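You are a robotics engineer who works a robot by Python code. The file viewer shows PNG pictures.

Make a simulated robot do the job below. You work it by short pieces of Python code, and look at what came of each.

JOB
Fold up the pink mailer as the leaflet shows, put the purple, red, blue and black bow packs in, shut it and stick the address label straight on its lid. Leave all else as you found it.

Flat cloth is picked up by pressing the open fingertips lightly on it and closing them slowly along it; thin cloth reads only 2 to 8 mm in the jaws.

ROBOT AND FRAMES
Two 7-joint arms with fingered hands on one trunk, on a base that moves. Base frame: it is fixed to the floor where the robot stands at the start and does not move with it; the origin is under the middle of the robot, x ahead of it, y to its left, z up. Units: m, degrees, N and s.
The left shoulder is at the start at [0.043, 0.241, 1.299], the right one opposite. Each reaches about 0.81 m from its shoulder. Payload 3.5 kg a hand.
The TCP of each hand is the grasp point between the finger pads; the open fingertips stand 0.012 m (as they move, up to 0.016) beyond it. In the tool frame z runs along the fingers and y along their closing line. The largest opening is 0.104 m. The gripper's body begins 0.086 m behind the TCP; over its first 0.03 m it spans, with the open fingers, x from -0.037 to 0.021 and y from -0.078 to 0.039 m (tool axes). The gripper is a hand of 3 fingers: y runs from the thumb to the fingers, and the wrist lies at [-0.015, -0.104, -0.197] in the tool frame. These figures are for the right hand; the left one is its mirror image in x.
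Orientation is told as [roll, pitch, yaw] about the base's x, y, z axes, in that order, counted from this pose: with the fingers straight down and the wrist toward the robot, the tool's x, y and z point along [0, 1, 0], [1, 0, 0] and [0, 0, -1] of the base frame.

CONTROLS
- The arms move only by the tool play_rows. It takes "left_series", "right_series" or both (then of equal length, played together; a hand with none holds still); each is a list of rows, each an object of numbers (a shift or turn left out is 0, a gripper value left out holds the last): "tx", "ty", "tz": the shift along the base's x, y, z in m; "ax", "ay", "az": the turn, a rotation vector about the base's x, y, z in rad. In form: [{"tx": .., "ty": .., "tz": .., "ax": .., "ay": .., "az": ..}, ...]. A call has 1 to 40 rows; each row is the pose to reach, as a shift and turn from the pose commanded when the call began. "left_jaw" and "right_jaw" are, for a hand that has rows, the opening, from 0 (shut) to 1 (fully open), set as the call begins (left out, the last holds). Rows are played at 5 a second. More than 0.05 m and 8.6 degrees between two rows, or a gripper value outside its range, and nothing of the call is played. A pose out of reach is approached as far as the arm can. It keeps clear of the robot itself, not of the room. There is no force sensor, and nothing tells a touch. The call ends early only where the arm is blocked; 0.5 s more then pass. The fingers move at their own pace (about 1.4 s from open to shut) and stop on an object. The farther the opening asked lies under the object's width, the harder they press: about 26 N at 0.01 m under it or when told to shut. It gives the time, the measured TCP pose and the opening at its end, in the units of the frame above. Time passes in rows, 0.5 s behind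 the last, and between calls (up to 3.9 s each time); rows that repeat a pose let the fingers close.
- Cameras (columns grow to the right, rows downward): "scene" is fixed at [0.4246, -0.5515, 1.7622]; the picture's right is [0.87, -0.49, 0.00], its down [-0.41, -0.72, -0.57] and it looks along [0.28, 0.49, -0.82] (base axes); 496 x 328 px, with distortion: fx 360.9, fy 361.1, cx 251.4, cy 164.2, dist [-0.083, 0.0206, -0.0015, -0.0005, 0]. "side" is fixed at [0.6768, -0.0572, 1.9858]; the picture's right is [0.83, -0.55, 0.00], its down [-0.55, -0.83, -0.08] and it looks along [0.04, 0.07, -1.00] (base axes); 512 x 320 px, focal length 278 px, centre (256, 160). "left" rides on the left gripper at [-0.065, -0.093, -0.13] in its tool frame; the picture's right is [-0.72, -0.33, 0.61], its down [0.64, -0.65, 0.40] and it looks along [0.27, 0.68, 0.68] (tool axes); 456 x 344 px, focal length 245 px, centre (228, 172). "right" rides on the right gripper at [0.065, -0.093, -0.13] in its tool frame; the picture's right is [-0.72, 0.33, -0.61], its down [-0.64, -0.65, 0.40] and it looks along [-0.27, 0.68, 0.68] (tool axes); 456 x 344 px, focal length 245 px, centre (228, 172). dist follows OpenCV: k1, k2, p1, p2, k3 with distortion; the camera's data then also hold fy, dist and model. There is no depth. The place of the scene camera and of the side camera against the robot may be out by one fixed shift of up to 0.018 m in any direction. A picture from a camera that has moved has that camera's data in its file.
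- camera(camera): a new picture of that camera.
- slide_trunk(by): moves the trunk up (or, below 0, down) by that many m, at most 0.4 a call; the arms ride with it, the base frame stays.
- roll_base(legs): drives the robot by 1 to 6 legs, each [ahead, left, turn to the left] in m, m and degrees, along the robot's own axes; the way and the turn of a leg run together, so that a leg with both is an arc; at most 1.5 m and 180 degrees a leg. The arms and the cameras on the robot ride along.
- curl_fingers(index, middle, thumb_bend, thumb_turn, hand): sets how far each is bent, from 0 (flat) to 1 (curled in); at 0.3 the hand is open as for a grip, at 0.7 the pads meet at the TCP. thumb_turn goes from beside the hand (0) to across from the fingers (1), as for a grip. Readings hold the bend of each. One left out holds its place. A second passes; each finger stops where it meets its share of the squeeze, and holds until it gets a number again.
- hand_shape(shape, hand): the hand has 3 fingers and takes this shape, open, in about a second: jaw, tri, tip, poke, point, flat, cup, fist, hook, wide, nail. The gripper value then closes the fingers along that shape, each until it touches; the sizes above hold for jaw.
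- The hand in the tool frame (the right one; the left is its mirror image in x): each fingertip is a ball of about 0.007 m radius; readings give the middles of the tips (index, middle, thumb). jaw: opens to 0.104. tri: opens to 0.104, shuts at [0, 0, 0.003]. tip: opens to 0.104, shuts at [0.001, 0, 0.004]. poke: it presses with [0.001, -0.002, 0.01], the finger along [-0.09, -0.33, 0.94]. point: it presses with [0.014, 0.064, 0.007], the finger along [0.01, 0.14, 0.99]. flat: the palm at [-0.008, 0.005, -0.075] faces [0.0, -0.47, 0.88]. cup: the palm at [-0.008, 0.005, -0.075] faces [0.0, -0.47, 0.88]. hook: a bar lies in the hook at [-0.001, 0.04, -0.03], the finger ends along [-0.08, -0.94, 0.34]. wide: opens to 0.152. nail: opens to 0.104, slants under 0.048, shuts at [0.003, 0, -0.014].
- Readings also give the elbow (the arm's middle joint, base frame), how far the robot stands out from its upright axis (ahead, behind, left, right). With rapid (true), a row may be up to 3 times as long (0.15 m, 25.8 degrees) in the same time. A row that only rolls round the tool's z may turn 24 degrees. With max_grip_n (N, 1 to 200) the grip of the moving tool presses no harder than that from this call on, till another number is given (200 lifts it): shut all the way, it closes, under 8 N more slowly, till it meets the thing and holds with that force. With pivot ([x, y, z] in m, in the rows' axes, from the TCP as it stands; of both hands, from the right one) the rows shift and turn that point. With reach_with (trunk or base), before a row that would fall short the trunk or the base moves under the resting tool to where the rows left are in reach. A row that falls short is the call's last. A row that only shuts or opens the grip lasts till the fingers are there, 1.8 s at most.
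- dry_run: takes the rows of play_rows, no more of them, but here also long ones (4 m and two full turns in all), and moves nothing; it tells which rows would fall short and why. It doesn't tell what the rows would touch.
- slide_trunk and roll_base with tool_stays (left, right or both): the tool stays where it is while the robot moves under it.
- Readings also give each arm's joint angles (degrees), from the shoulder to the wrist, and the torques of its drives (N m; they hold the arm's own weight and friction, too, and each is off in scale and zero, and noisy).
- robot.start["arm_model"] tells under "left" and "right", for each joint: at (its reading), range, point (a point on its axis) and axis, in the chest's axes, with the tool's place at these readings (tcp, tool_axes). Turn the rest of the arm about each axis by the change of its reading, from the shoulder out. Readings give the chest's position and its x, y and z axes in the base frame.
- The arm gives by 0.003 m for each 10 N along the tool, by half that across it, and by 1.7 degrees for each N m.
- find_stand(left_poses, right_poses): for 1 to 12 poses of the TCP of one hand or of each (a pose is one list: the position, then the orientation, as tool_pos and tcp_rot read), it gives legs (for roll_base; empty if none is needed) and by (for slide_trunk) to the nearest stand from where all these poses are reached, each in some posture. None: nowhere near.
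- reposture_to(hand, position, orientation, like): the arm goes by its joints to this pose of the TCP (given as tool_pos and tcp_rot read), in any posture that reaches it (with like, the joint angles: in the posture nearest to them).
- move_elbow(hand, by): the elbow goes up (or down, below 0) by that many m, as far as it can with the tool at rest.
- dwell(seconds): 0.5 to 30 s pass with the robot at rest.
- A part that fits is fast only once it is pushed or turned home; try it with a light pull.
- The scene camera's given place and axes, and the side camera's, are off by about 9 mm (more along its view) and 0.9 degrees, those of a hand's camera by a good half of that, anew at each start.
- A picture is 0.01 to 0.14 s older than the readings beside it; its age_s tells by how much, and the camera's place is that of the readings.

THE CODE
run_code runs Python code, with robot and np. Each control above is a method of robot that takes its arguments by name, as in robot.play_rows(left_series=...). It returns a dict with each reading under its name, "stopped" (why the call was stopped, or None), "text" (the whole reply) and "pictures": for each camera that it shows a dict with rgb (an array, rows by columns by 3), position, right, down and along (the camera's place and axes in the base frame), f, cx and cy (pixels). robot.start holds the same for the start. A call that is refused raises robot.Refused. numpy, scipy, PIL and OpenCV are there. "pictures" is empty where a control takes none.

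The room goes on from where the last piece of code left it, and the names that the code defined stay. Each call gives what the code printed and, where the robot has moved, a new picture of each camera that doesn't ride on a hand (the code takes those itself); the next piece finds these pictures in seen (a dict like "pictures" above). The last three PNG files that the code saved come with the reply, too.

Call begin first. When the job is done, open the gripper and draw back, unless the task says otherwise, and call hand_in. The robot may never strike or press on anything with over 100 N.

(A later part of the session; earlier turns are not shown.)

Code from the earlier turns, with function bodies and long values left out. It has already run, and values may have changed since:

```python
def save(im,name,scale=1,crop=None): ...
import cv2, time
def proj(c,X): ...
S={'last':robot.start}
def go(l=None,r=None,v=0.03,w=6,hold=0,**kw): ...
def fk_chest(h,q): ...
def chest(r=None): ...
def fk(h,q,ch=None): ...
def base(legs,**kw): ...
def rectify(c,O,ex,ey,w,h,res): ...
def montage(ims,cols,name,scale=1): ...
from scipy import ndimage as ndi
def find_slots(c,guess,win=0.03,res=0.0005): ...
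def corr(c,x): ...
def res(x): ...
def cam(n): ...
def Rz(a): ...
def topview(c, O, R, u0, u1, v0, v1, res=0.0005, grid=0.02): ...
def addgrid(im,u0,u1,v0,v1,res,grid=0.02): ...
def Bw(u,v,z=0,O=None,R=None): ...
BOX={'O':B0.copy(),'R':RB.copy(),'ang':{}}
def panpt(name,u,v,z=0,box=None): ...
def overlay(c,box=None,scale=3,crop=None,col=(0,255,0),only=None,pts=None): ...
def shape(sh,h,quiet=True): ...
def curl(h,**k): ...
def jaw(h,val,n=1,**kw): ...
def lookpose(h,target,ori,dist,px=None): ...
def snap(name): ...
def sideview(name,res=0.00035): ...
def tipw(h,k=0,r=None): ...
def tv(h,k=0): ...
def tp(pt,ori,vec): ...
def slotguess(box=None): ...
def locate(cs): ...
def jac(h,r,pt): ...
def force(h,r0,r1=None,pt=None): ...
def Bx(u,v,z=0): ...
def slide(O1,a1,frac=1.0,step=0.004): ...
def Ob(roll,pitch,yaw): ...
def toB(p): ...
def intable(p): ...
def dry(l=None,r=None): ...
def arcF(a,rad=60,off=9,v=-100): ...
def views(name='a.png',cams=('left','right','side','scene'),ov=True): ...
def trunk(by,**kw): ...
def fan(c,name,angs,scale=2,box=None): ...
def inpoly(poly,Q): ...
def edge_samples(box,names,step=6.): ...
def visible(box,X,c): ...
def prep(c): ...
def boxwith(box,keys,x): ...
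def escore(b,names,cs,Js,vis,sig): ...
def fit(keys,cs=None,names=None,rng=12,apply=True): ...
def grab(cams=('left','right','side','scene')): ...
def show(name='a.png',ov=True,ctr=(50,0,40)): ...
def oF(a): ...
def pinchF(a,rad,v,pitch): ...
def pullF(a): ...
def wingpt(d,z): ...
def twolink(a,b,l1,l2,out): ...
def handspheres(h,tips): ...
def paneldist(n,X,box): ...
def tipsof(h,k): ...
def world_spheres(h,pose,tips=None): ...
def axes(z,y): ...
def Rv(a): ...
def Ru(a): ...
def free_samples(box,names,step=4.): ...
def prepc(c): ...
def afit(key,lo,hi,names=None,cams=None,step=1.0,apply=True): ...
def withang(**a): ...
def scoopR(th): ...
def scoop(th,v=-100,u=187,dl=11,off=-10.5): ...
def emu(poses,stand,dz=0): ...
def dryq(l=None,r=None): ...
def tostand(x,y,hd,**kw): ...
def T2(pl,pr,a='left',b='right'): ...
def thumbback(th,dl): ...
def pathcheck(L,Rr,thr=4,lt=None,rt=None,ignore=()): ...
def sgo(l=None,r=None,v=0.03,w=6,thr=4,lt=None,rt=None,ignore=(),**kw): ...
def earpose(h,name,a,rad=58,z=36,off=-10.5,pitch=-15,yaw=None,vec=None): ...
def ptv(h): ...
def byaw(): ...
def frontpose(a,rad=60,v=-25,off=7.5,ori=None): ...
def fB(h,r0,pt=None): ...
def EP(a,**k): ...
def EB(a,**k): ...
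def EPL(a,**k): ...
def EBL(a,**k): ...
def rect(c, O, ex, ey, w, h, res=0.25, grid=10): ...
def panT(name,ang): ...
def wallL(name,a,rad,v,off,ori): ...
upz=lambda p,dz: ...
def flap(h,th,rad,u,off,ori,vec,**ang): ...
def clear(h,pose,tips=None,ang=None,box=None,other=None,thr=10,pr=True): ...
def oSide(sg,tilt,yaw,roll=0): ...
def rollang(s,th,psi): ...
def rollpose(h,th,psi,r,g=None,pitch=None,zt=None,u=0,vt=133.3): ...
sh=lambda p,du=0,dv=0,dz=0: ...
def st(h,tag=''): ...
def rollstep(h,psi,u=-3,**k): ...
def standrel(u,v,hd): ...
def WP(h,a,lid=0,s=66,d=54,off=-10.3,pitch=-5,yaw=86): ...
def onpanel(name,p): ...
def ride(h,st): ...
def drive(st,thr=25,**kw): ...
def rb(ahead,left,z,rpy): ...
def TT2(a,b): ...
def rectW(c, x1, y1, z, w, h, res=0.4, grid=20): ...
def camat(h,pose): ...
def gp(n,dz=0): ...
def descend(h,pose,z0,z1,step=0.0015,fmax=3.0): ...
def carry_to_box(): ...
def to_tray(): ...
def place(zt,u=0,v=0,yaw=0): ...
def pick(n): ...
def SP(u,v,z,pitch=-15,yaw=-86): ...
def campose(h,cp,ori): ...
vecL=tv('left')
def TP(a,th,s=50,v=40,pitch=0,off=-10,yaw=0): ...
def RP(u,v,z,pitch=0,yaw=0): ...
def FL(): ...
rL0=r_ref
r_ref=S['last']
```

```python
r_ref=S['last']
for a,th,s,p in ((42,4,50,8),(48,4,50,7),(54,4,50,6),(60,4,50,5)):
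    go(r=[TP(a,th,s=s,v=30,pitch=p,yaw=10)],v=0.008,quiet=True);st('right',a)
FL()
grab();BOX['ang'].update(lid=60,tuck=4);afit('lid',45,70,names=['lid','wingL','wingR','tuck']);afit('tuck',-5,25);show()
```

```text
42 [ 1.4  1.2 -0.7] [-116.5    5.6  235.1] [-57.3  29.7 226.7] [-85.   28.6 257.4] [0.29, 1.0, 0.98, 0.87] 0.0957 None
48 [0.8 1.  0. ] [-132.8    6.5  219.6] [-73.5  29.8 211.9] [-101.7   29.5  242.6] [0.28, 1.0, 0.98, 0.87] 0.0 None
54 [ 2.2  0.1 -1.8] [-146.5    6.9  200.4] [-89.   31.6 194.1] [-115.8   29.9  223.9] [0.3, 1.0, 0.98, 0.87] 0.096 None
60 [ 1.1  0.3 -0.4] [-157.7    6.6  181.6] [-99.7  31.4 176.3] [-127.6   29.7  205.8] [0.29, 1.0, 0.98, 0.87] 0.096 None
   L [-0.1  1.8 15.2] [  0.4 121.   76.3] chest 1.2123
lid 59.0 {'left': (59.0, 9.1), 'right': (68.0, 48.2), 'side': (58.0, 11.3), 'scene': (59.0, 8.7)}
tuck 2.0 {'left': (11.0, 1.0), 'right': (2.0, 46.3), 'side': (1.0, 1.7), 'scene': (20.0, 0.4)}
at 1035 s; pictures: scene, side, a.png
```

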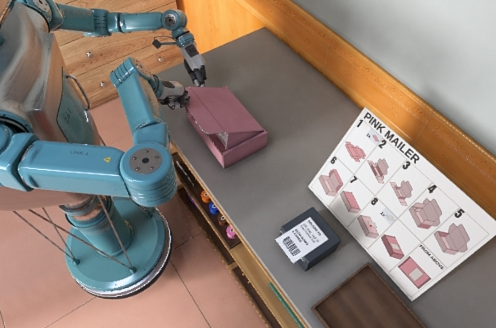

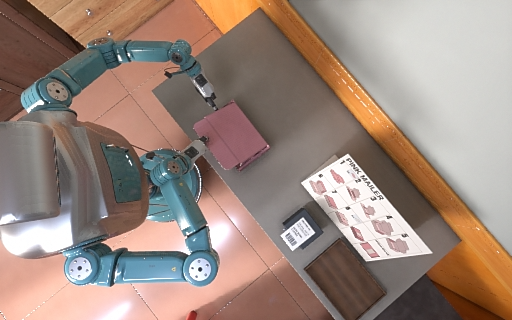

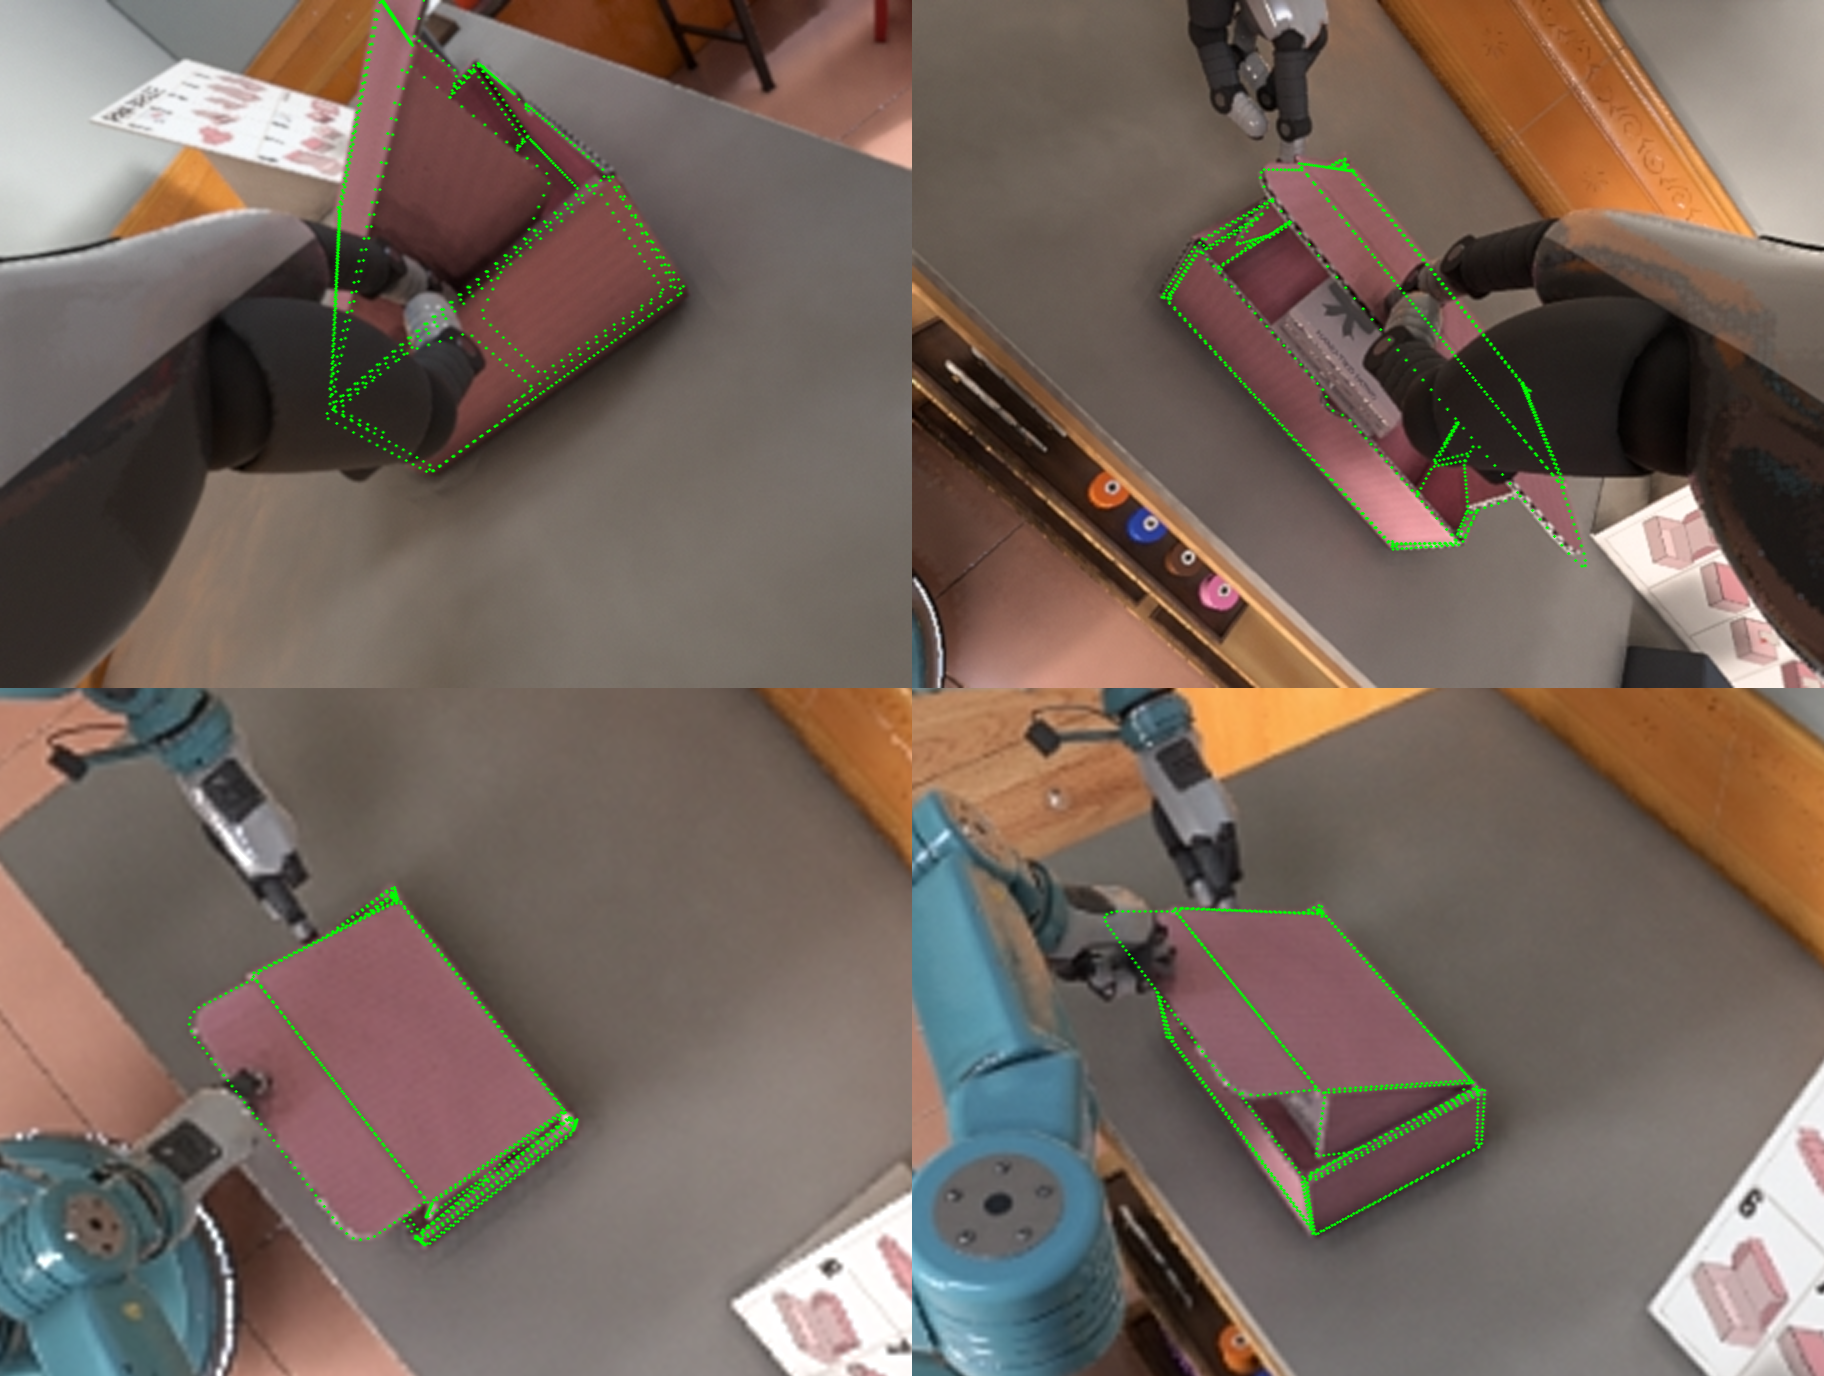

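```python
r_ref=S['last']
for a,th,s,p in ((67,4,50,4),(74,4,50,3),(80,4,50,2),(85,4,50,1),(89,4,50,0)):
    go(r=[TP(a,th,s=s,v=33,pitch=p,yaw=10)],v=0.008,quiet=True);st('right',a)
FL()
grab();BOX['ang'].update(lid=88,tuck=4);afit('lid',80,92,names=['lid','wingL','wingR']);afit('tuck',-5,25);show()
```

```text
67 [-0.3 -0.9  0.2] [-168.8    9.4  159.4] [-110.6   34.1  155. ] [-138.8   32.1  184.1] [0.29, 1.0, 0.98, 0.87] 0.0001 None
74 [-0.2  0.3 -0.1] [-177.     8.6  134.6] [-117.1   32.6  131.4] [-147.4   31.4  159.8] [0.28, 1.0, 0.98, 0.87] 0.0001 None
80 [ 2.6  1.3 -2.8] [-182.9    9.1  113.5] [-124.3   33.7  111.4] [-153.9   31.8  139.4] [0.29, 1.0, 0.98, 0.87] 0.096 None
85 [ 3.6  2.3 -4.6] [-186.2    7.3   92.5] [-126.3   31.6   91.7] [-157.6   29.8  118.9] [0.29, 1.0, 0.98, 0.87] 0.096 None
89 [ 3.7  2.  -4.5] [-186.3   10.    77.5] [-128.2   33.4   77.8] [-158.2   32.5  104.5] [0.29, 1.0, 0.98, 0.87] 0.096 None
   L [-0.4  2.3 15.5] [  0.1 121.   76.2] chest 1.2116
lid 80.0 {'left': (92.0, 0.3), 'right': (80.0, 0.2), 'side': (80.0, 0.9), 'scene': (92.0, 0.4)}
tuck 25.0 {'left': (0.0, 1.9), 'right': (-3.0, 2.7), 'side': (15.0, 0.4), 'scene': (25.0, 5.6)}
at 1041 s; pictures: scene, side, a.png
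```

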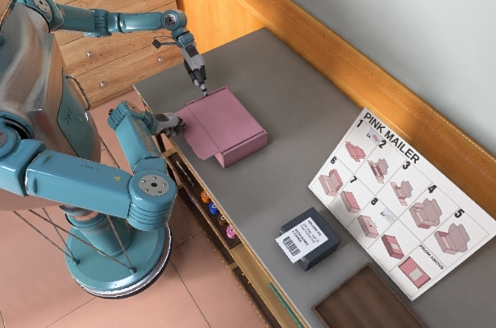

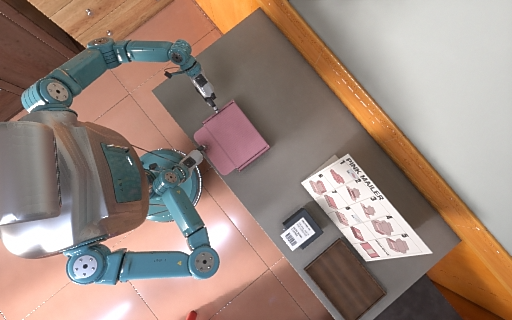

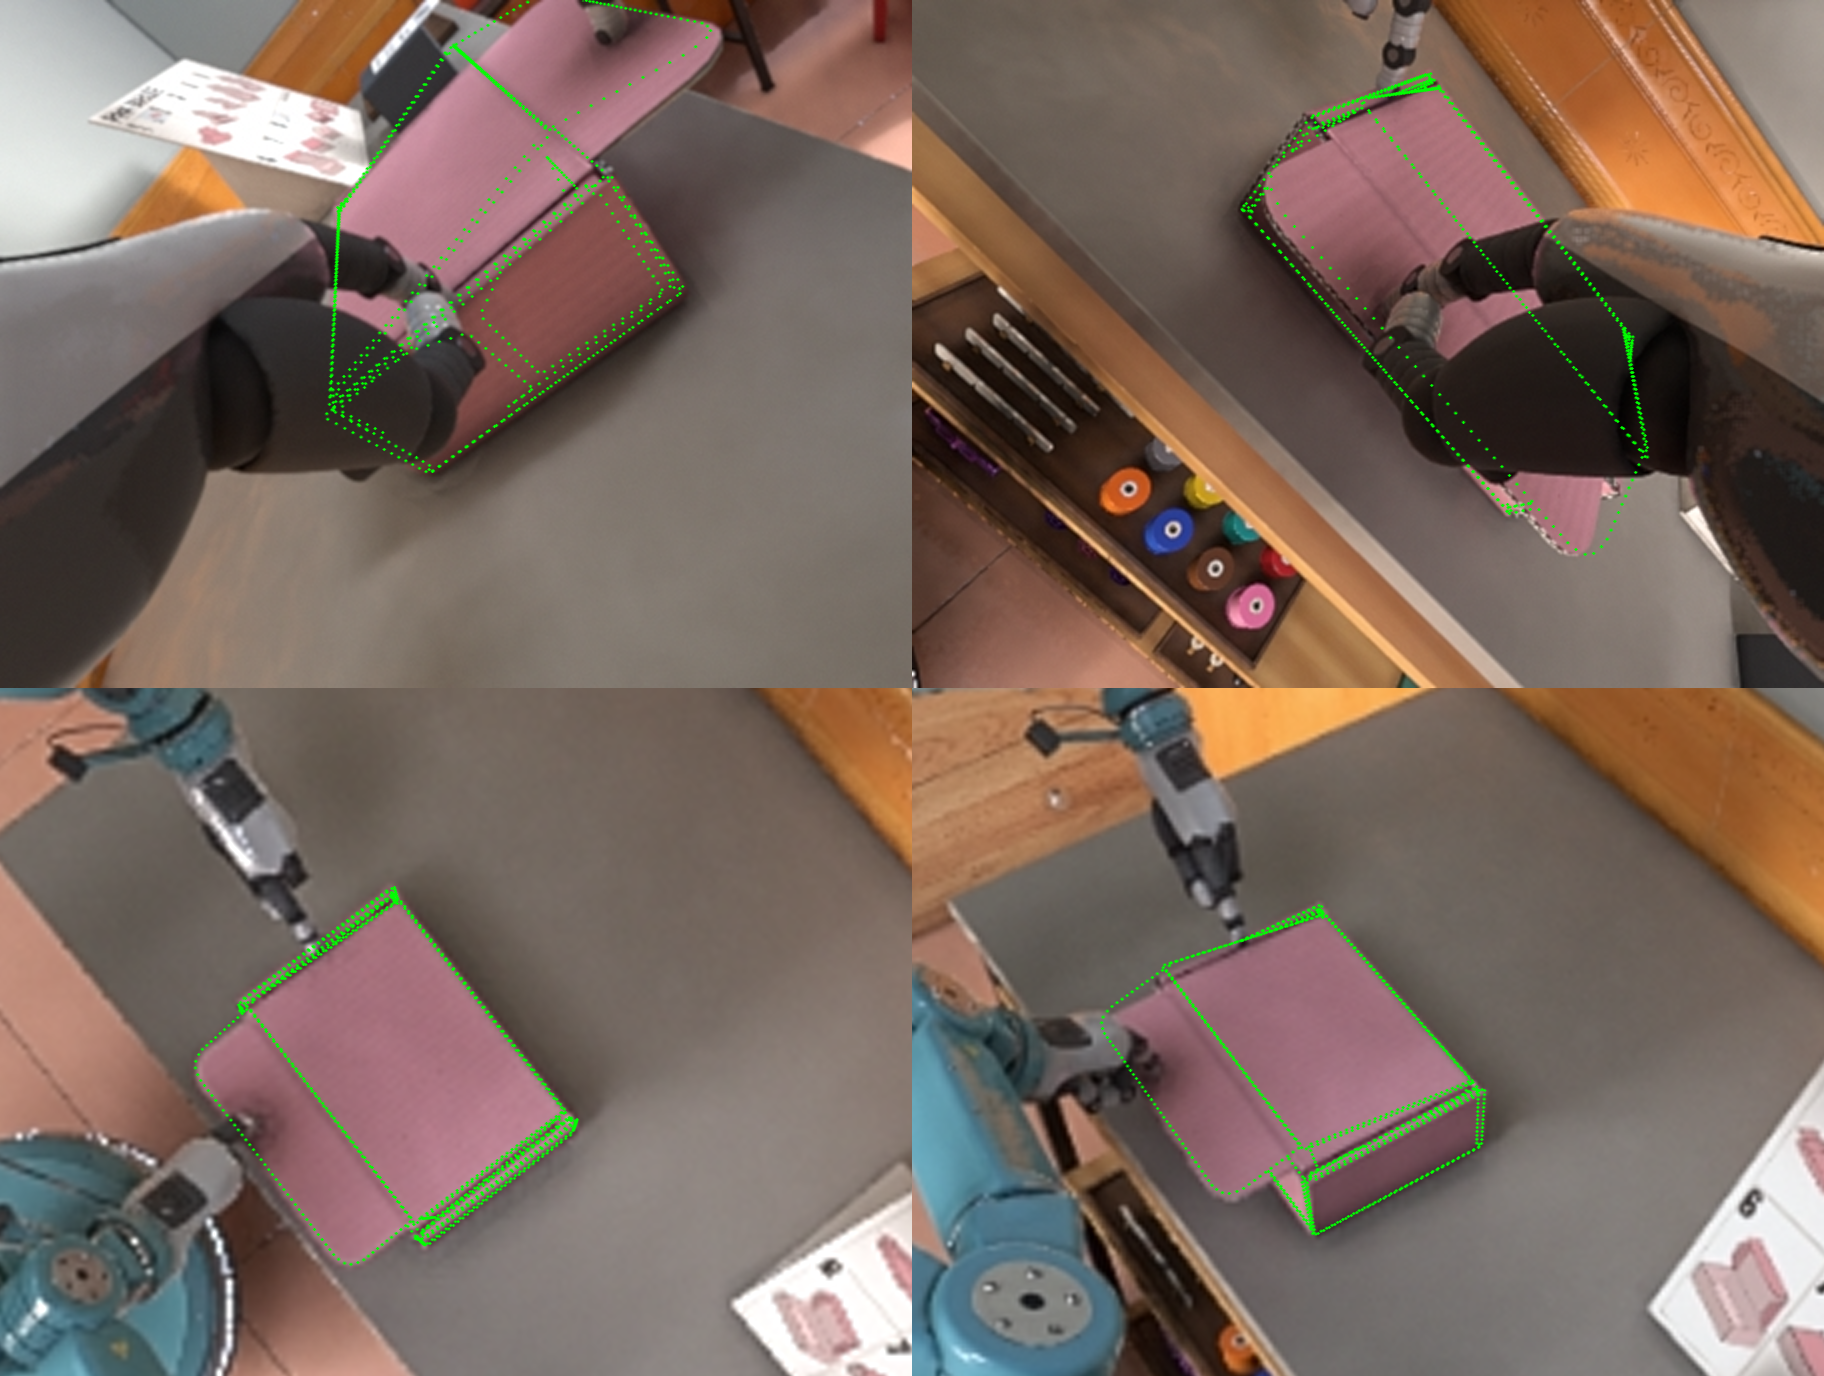

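```python
BOX['ang'].update(lid=88,tuck=4)
def lid_on_anvil(th,front=88):
    W=panpt('front',-152,50,-3,withang(front=front))
    best=None
    for a in np.arange(91,55,-0.1):
        R_,t_=panT('tuck',{**BOX['ang'],'lid':a,'tuck':th});q=(toB(W)-t_)@R_
        if q[2]>=0 or q[0]>377: return round(a,1),round(q[0]-307,1)
for th in (5,15,30,45,55,65,70,75,80,85,90,93,96): print(th,lid_on_anvil(th,87),lid_on_anvil(th,91))
def fit2(l0,l1,t0,t1,cams=('left','right','side','scene'),apply=True):
    cs=[S['c'][n] for n in cams];Js=[prepc(c) for c in cs];res=[]
    for a in np.arange(l0,l1+.1,1.):
      for th in np.arange(t0,t1+.1,2.):
        b=withang(lid=a,tuck=th);X,T=free_samples(b,['tuck']);sc=0
        for c,J in zip(cs,Js):
            uv=proj(c,X);d=proj(c,X+T*0.002)-uv;ln=np.linalg.norm(d,axis=1)+1e-9;d/=ln[:,None]
            v_=[ndi.map_coordinates(J[...,k],[uv[:,1]-0.5,uv[:,0]-0.5],order=1,cval=0) for k in range(3)]
            nn=v_[0]*d[:,1]**2-2*v_[1]*d[:,0]*d[:,1]+v_[2]*d[:,0]**2;tt=v_[0]+v_[2]-nn
            sc+=((nn-0.5*tt)*np.minimum(ln,3)).sum()
        res.append((round(float(sc),1),a,th))
    res.sort(reverse=True);print('fit2',res[:4])
    if apply: BOX['ang']={**BOX['ang'],'lid':res[0][1],'tuck':res[0][2]}
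r_ref=S['last']
for th,p in ((12,-2),(20,-4),(28,-6),(36,-8),(45,-10)):
    a=lid_on_anvil(th)[0]
    go(r=[TP(a,th,s=51,v=36,pitch=p,yaw=10)],v=0.006,quiet=True);st('right',(a,th))
FL()
grab();fit2(80,90,30,60);show(ctr=(-30,0,40))
```

```text
5 (np.float64(88.3), np.float64(7.2)) (np.float64(88.3), np.float64(2.1))
15 (np.float64(87.8), np.float64(7.7)) (np.float64(88.2), np.float64(2.4))
30 (np.float64(87.0), np.float64(8.9)) (np.float64(87.9), np.float64(3.2))
45 (np.float64(85.9), np.float64(11.1)) (np.float64(87.5), np.float64(4.2))
55 (np.float64(84.7), np.float64(13.9)) (np.float64(87.0), np.float64(5.5))
65 (np.float64(83.1), np.float64(17.9)) (np.float64(86.3), np.float64(7.4))
70 (np.float64(81.8), np.float64(21.2)) (np.float64(85.6), np.float64(9.3))
75 (np.float64(80.2), np.float64(25.4)) (np.float64(84.7), np.float64(11.7))
80 (np.float64(77.9), np.float64(31.6)) (np.float64(83.3), np.float64(15.5))
85 (np.float64(74.7), np.float64(40.2)) (np.float64(80.9), np.float64(22.0))
90 (np.float64(70.3), np.float64(52.1)) (np.float64(76.9), np.float64(32.9))
93 (np.float64(67.1), np.float64(60.8)) (np.float64(73.5), np.float64(42.1))
96 (np.float64(63.6), np.float64(70.2)) (np.float64(69.5), np.float64(52.8))
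(np.float64(88.0), 12) [-0.8 -1.5  2. ] [-188.1   12.3   72.3] [-127.6   35.8   75.6] [-161.    34.5  100.6] [0.28, 1.0, 0.98, 0.87] 0.0 None
(np.float64(87.7), 20) [-1.1 -0.8  3.8] [-186.4   12.4   66.3] [-127.   37.   72.] [-160.5   34.5   95.8] [0.28, 1.0, 0.98, 0.87] 0.0 None
(np.float64(87.3), 28) [-1.9 -2.1  5.6] [-185.4   13.1   58.4] [-126.3   37.6   66.6] [-160.7   35.    89. ] [0.28, 1.0, 0.98, 0.87] 0.0 None
(np.float64(86.9), 36) [-1.1 -1.7  6.1] [-182.    12.2   51.3] [-124.    36.8   61.8] [-158.4   33.7   83. ] [0.3, 1.0, 0.98, 0.87] 0.0961 None
(np.float64(86.2), 45) [-2.8 -3.   6.7] [-179.4   12.5   43.6] [-121.5   36.3   55.9] [-156.8   33.8   76.2] [0.29, 1.0, 0.98, 0.87] 0.0961 None
   L [ 0.5  2.7 15.2] [  0.6 121.2  76.3] chest 1.2115
fit2 [(132.3, np.float64(88.0), np.float64(34.0)), (131.1, np.float64(89.0), np.float64(30.0)), (125.3, np.float64(88.0), np.float64(32.0)), (121.5, np.float64(87.0), np.float64(36.0))]
at 1045 s; pictures: scene, side, a.png
```

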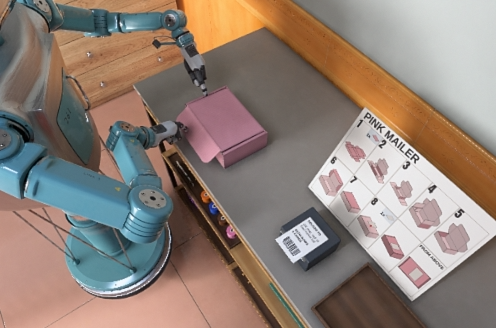

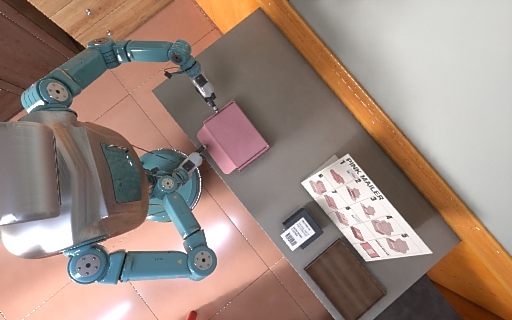

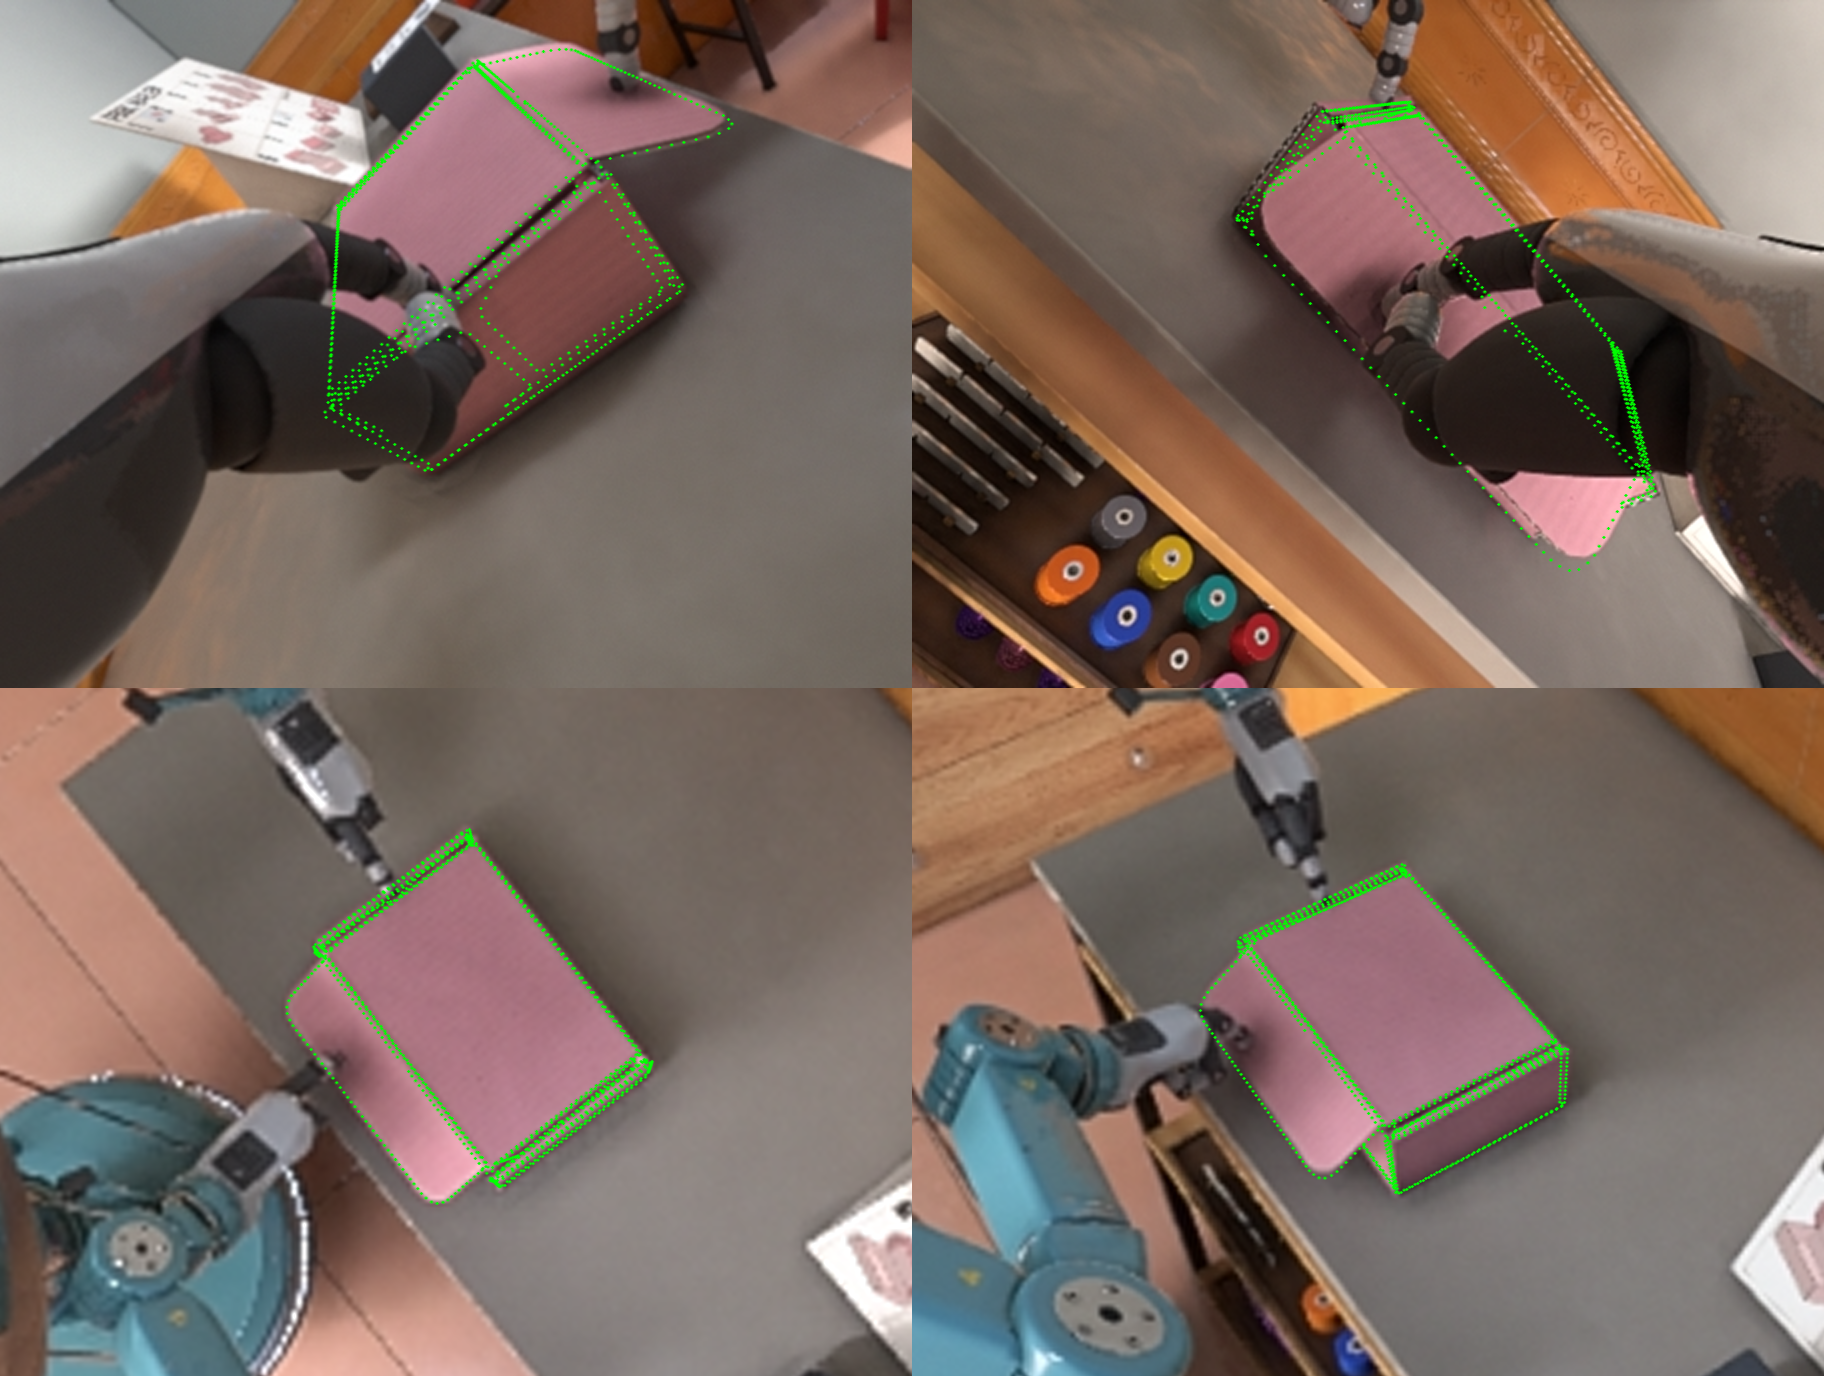

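```python
def sideview(v=106,name='b.png'):
    c=S['c']['left'];im=rect(c,(-160,v,160),(1,0,0),(0,0,-1),170,170,0.25,10)
    p=toB(tipw('right'));cv2.circle(im,(int((p[0]+160)/.25),int((160-p[2])/.25)),28,(0,255,255),1)
    pts=[toB(panpt('lid',230,v,-1.5)),toB(panpt('tuck',307,v,-1.5)),toB(panpt('tuck',377,v,-1.5))]
    for q in pts: cv2.circle(im,(int((q[0]+160)/.25),int((160-q[2])/.25)),3,(255,255,0),-1)
    save(im,name)
r_ref2=S['last']
for a,th,p in ((85.5,53,-12),(84.5,61,-14),(83,69,-16),(81.5,76,-18)):
    go(r=[TP(a,th,s=51,v=38,pitch=p,yaw=10)],v=0.005,quiet=True);st('right',(a,th))
FL()
grab();fit2(76,90,50,80);show(ctr=(-30,0,40));sideview()
```

```text
(85.5, 53) [-2.3 -3.4  4.8] [-175.4   13.9   37.4] [-119.2   37.    49.6] [-153.7   35.1   70.7] [0.3, 1.0, 0.98, 0.87] 0.0961 None
(84.5, 61) [-2.8 -3.   2.8] [-170.2   15.4   33.2] [-113.9   39.5   48.3] [-149.9   36.7   67.3] [0.3, 1.0, 0.98, 0.87] 0.0961 None
(83, 69) [-5.1 -1.2  0.6] [-166.6   14.4   29.8] [-112.2   38.9   45.4] [-147.4   35.6   64.6] [0.3, 1.0, 0.98, 0.87] 0.0961 None
(81.5, 76) [-4.1 -0.6  0. ] [-160.8   15.1   28.5] [-104.5   38.    49.8] [-142.7   35.9   64.1] [0.28, 1.0, 0.98, 0.87] 0.0961 None
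   L [ 1.3  3.2 15.2] [  2.8 121.7  75. ] chest 1.2113
fit2 [(137.0, np.float64(87.0), np.float64(58.0)), (131.1, np.float64(87.0), np.float64(60.0)), (130.6, np.float64(87.0), np.float64(56.0)), (126.0, np.float64(88.0), np.float64(56.0))]
at 1049 s; pictures: scene, side, a.png, b.png
```

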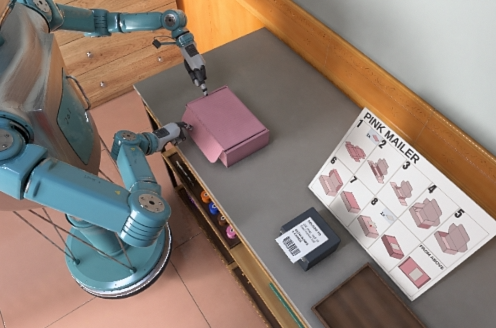

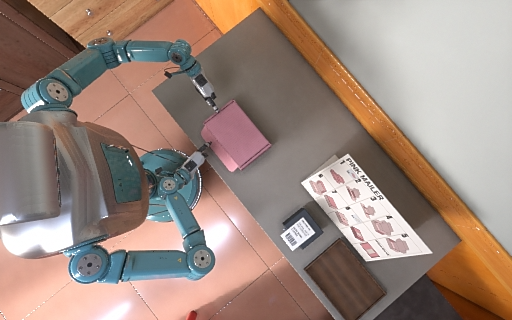

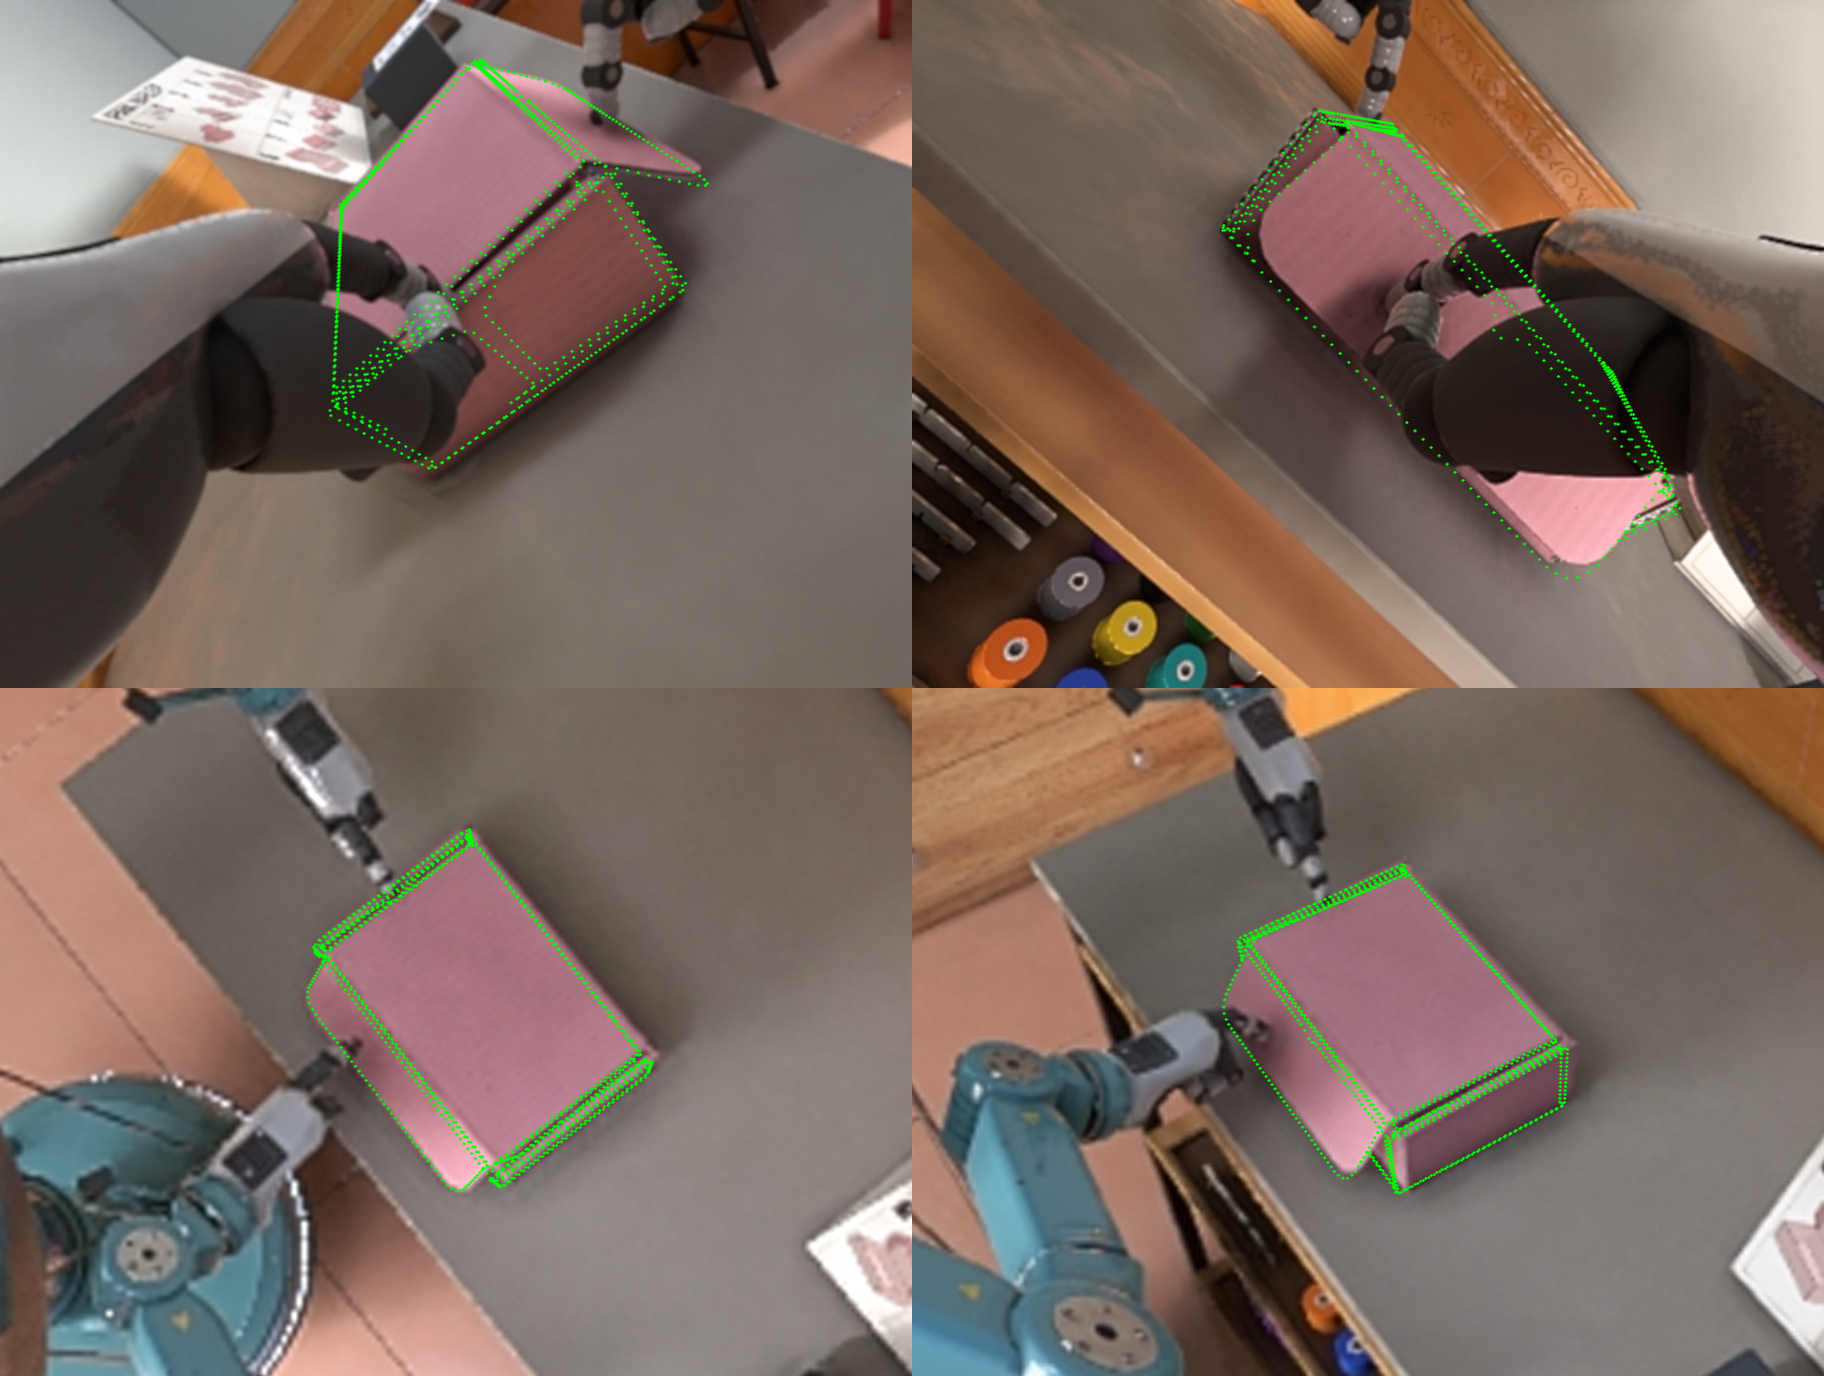

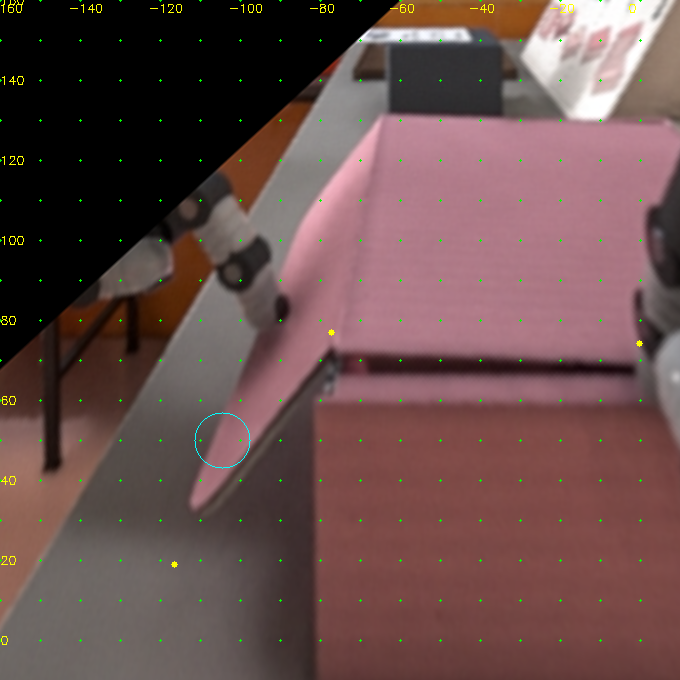

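```python
for a,th,p in ((85,62,-16),(86.5,48,-14),(87.5,38,-12),(87.5,32,-12)):
    go(r=[TP(a,th,s=49,v=38,pitch=p,yaw=10)],v=0.006,quiet=True);st('right',(a,th))
FL()
grab();BOX['ang'].update(lid=87,tuck=32,front=89);fit(['x','y','yaw'],rng=6);fit2(80,90,20,44);show(ctr=(-30,0,40))
for roll in (-15,0,15):
  for pit,yaw in ((-15,-90),(-15,-100),(0,-95)):
    p=tp(Bx(88,40,55),Ob(roll,pit,yaw),vecL);print(roll,pit,yaw,dryq(l=[sh(p,20,100,60),p])[:60],end='');clear('left',p,ang=dict(lid=62,tuck=100),thr=8)
```

```text
(85, 62) [ 1.  -0.3 -0.3] [-167.2   14.2   28.2] [-106.    39.    50.1] [-148.1   35.1   63.2] [0.25, 1.0, 0.98, 0.87] 0.0 None
(86.5, 48) [2.1 1.4 0. ] [-173.3   14.8   34.2] [-117.1   39.8   49.2] [-152.8   36.1   68.1] [0.29, 1.0, 0.98, 0.87] 0.0 None
(87.5, 38) [ 4.3  1.3 -3.8] [-178.8   14.7   39.7] [-121.3   38.8   52.9] [-157.2   36.4   72.7] [0.3, 1.0, 0.98, 0.87] 0.0959 None
(87.5, 32) [ 4.1  1.7 -3.7] [-181.8   15.    44.5] [-124.3   39.    57.7] [-160.1   36.6   77.5] [0.29, 1.0, 0.98, 0.87] 0.0959 None
   L [ 1.   3.2 15.6] [  1.2 122.4  76.1] chest 1.2116
fit [0.7245 0.1612 0.8042] 5.5 {'front': 89.0, 'back': 91.0, 'feR': 93.0, 'beR': 92.0, 'feL': 90.0, 'beL': 90.0, 'sideL': 90.0, 'stripL': 90.0, 'inL': 90.0, 'sideR': 90.0, 'stripR': 90.0, 'inR': 90.0, 'wingR': 89.0, 'lid': 87.0, 'wingL': 91.0, 'tuck': 32.0, 'x': -13.0, 'y': -13.0}
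fit2 [(110.1, np.float64(87.0), np.float64(36.0)), (108.4, np.float64(87.0), np.float64(34.0)), (104.5, np.float64(88.0), np.float64(32.0)), (104.2, np.float64(88.0), np.float64(30.0))]
-15 -15 -90 left hand would fall short: row 2 (row 2: the arm is stretch   l idxT/back:1.1 thb1/back:2.3 thbT/back:3.5 idx2/back:3.9 thbT/lid:4.0 thb1/lid:4.5 idx2/lid:7.3
-15 -15 -100 left hand would fall short: row 1, 2 (row 1: the arm is stre   l idxT/back:1.2 idx2/back:5.0
-15 0 -95 left hand would fall short: row 2 (row 2: the arm is stretch   l idxT/back:1.1 idx2/back:4.3 idx2/lid:7.1
0 -15 -90 OK   l thb1/back:-4.4 thbT/back:-3.5 thbT/lid:-3.0 thb1/lid:-2.7 thb1/wingL:0.6 idxT/back:1.1 idx2/back:1.4
0 -15 -100 OK   l idxT/back:1.2 idx2/back:2.6 thbT/back:3.1 thbT/lid:3.6 idx2/lid:4.9 thb1/back:5.6 thb1/lid:7.6
0 0 -95 OK   l idxT/back:1.1 idx2/back:1.8 idx2/lid:3.4 thb1/lid:3.5 thb1/back:3.7 thbT/lid:3.9 thbT/back:4.3
15 -15 -90 OK   l thb1/back:-10.0 thb1/lid:-10.0 thbT/back:-8.5 thbT/lid:-8.5 thb1/wingL:-7.9 thb1/stripL:-4.1 thb1/inL:-4.0
15 -15 -100 OK   l thbT/back:-3.8 thbT/lid:-2.8 thb1/back:-0.9 idx2/back:-0.6 idx2/lid:-0.2 thb1/lid:0.4 idxT/back:1.2
15 0 -95 OK   l thb1/lid:-2.3 idx2/back:-1.9 thb1/back:-1.8 idx2/lid:-1.4 thbT/lid:-1.4 thbT/back:-0.4 idxT/back:1.1
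at 1052 s; pictures: scene, side, a.png
```

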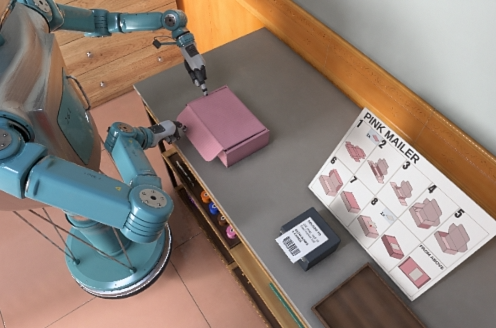

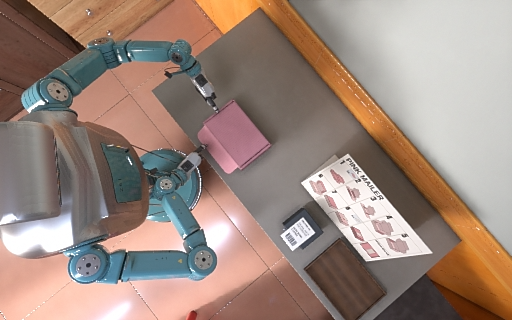

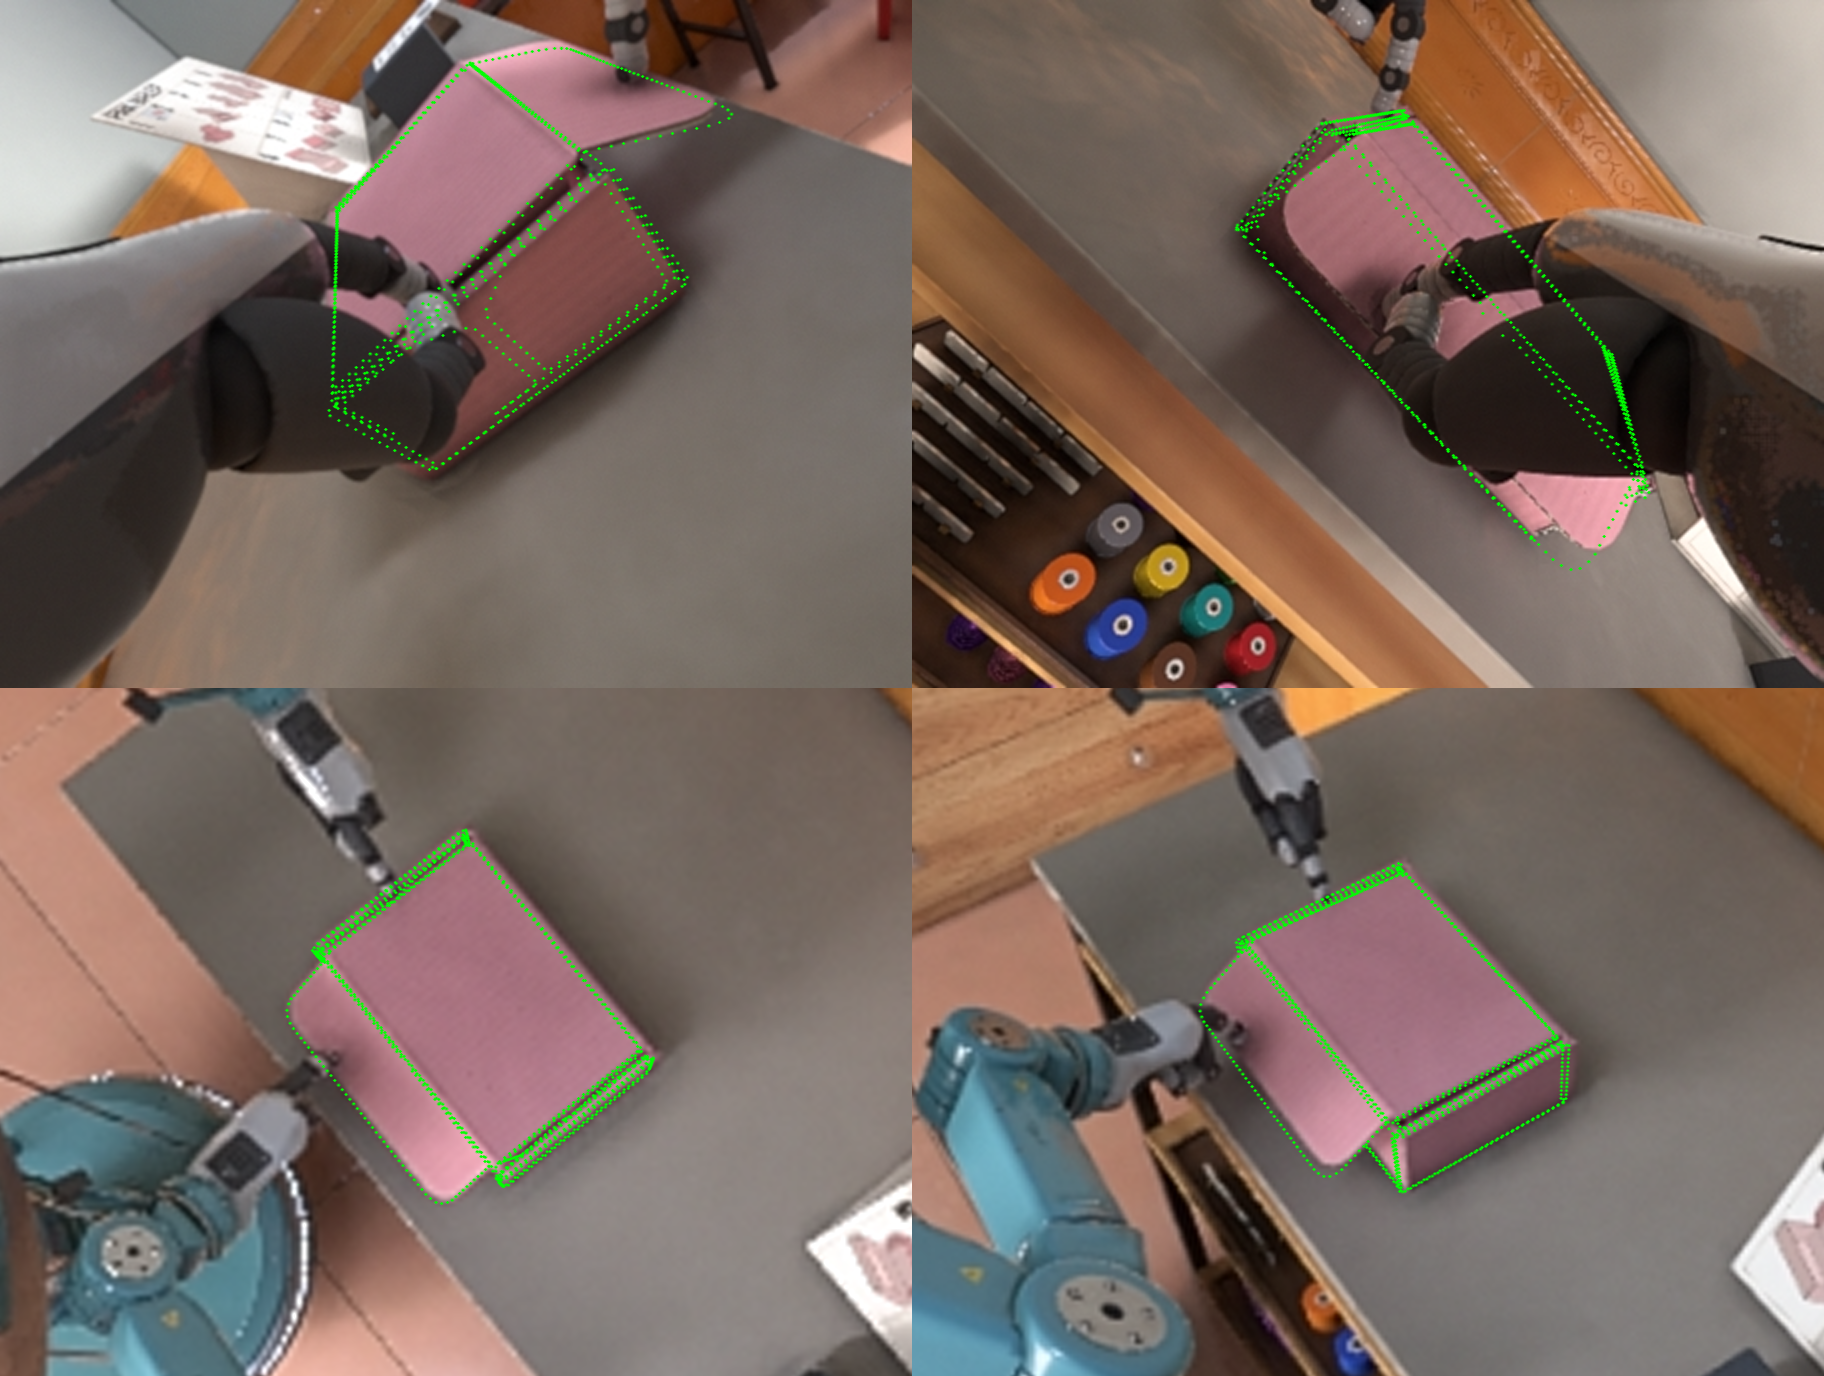

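```python
BOX['ang'].pop('x',None);BOX['ang'].pop('y',None)
```

```text
at 1052 s; pictures: none, as the robot has not moved
```

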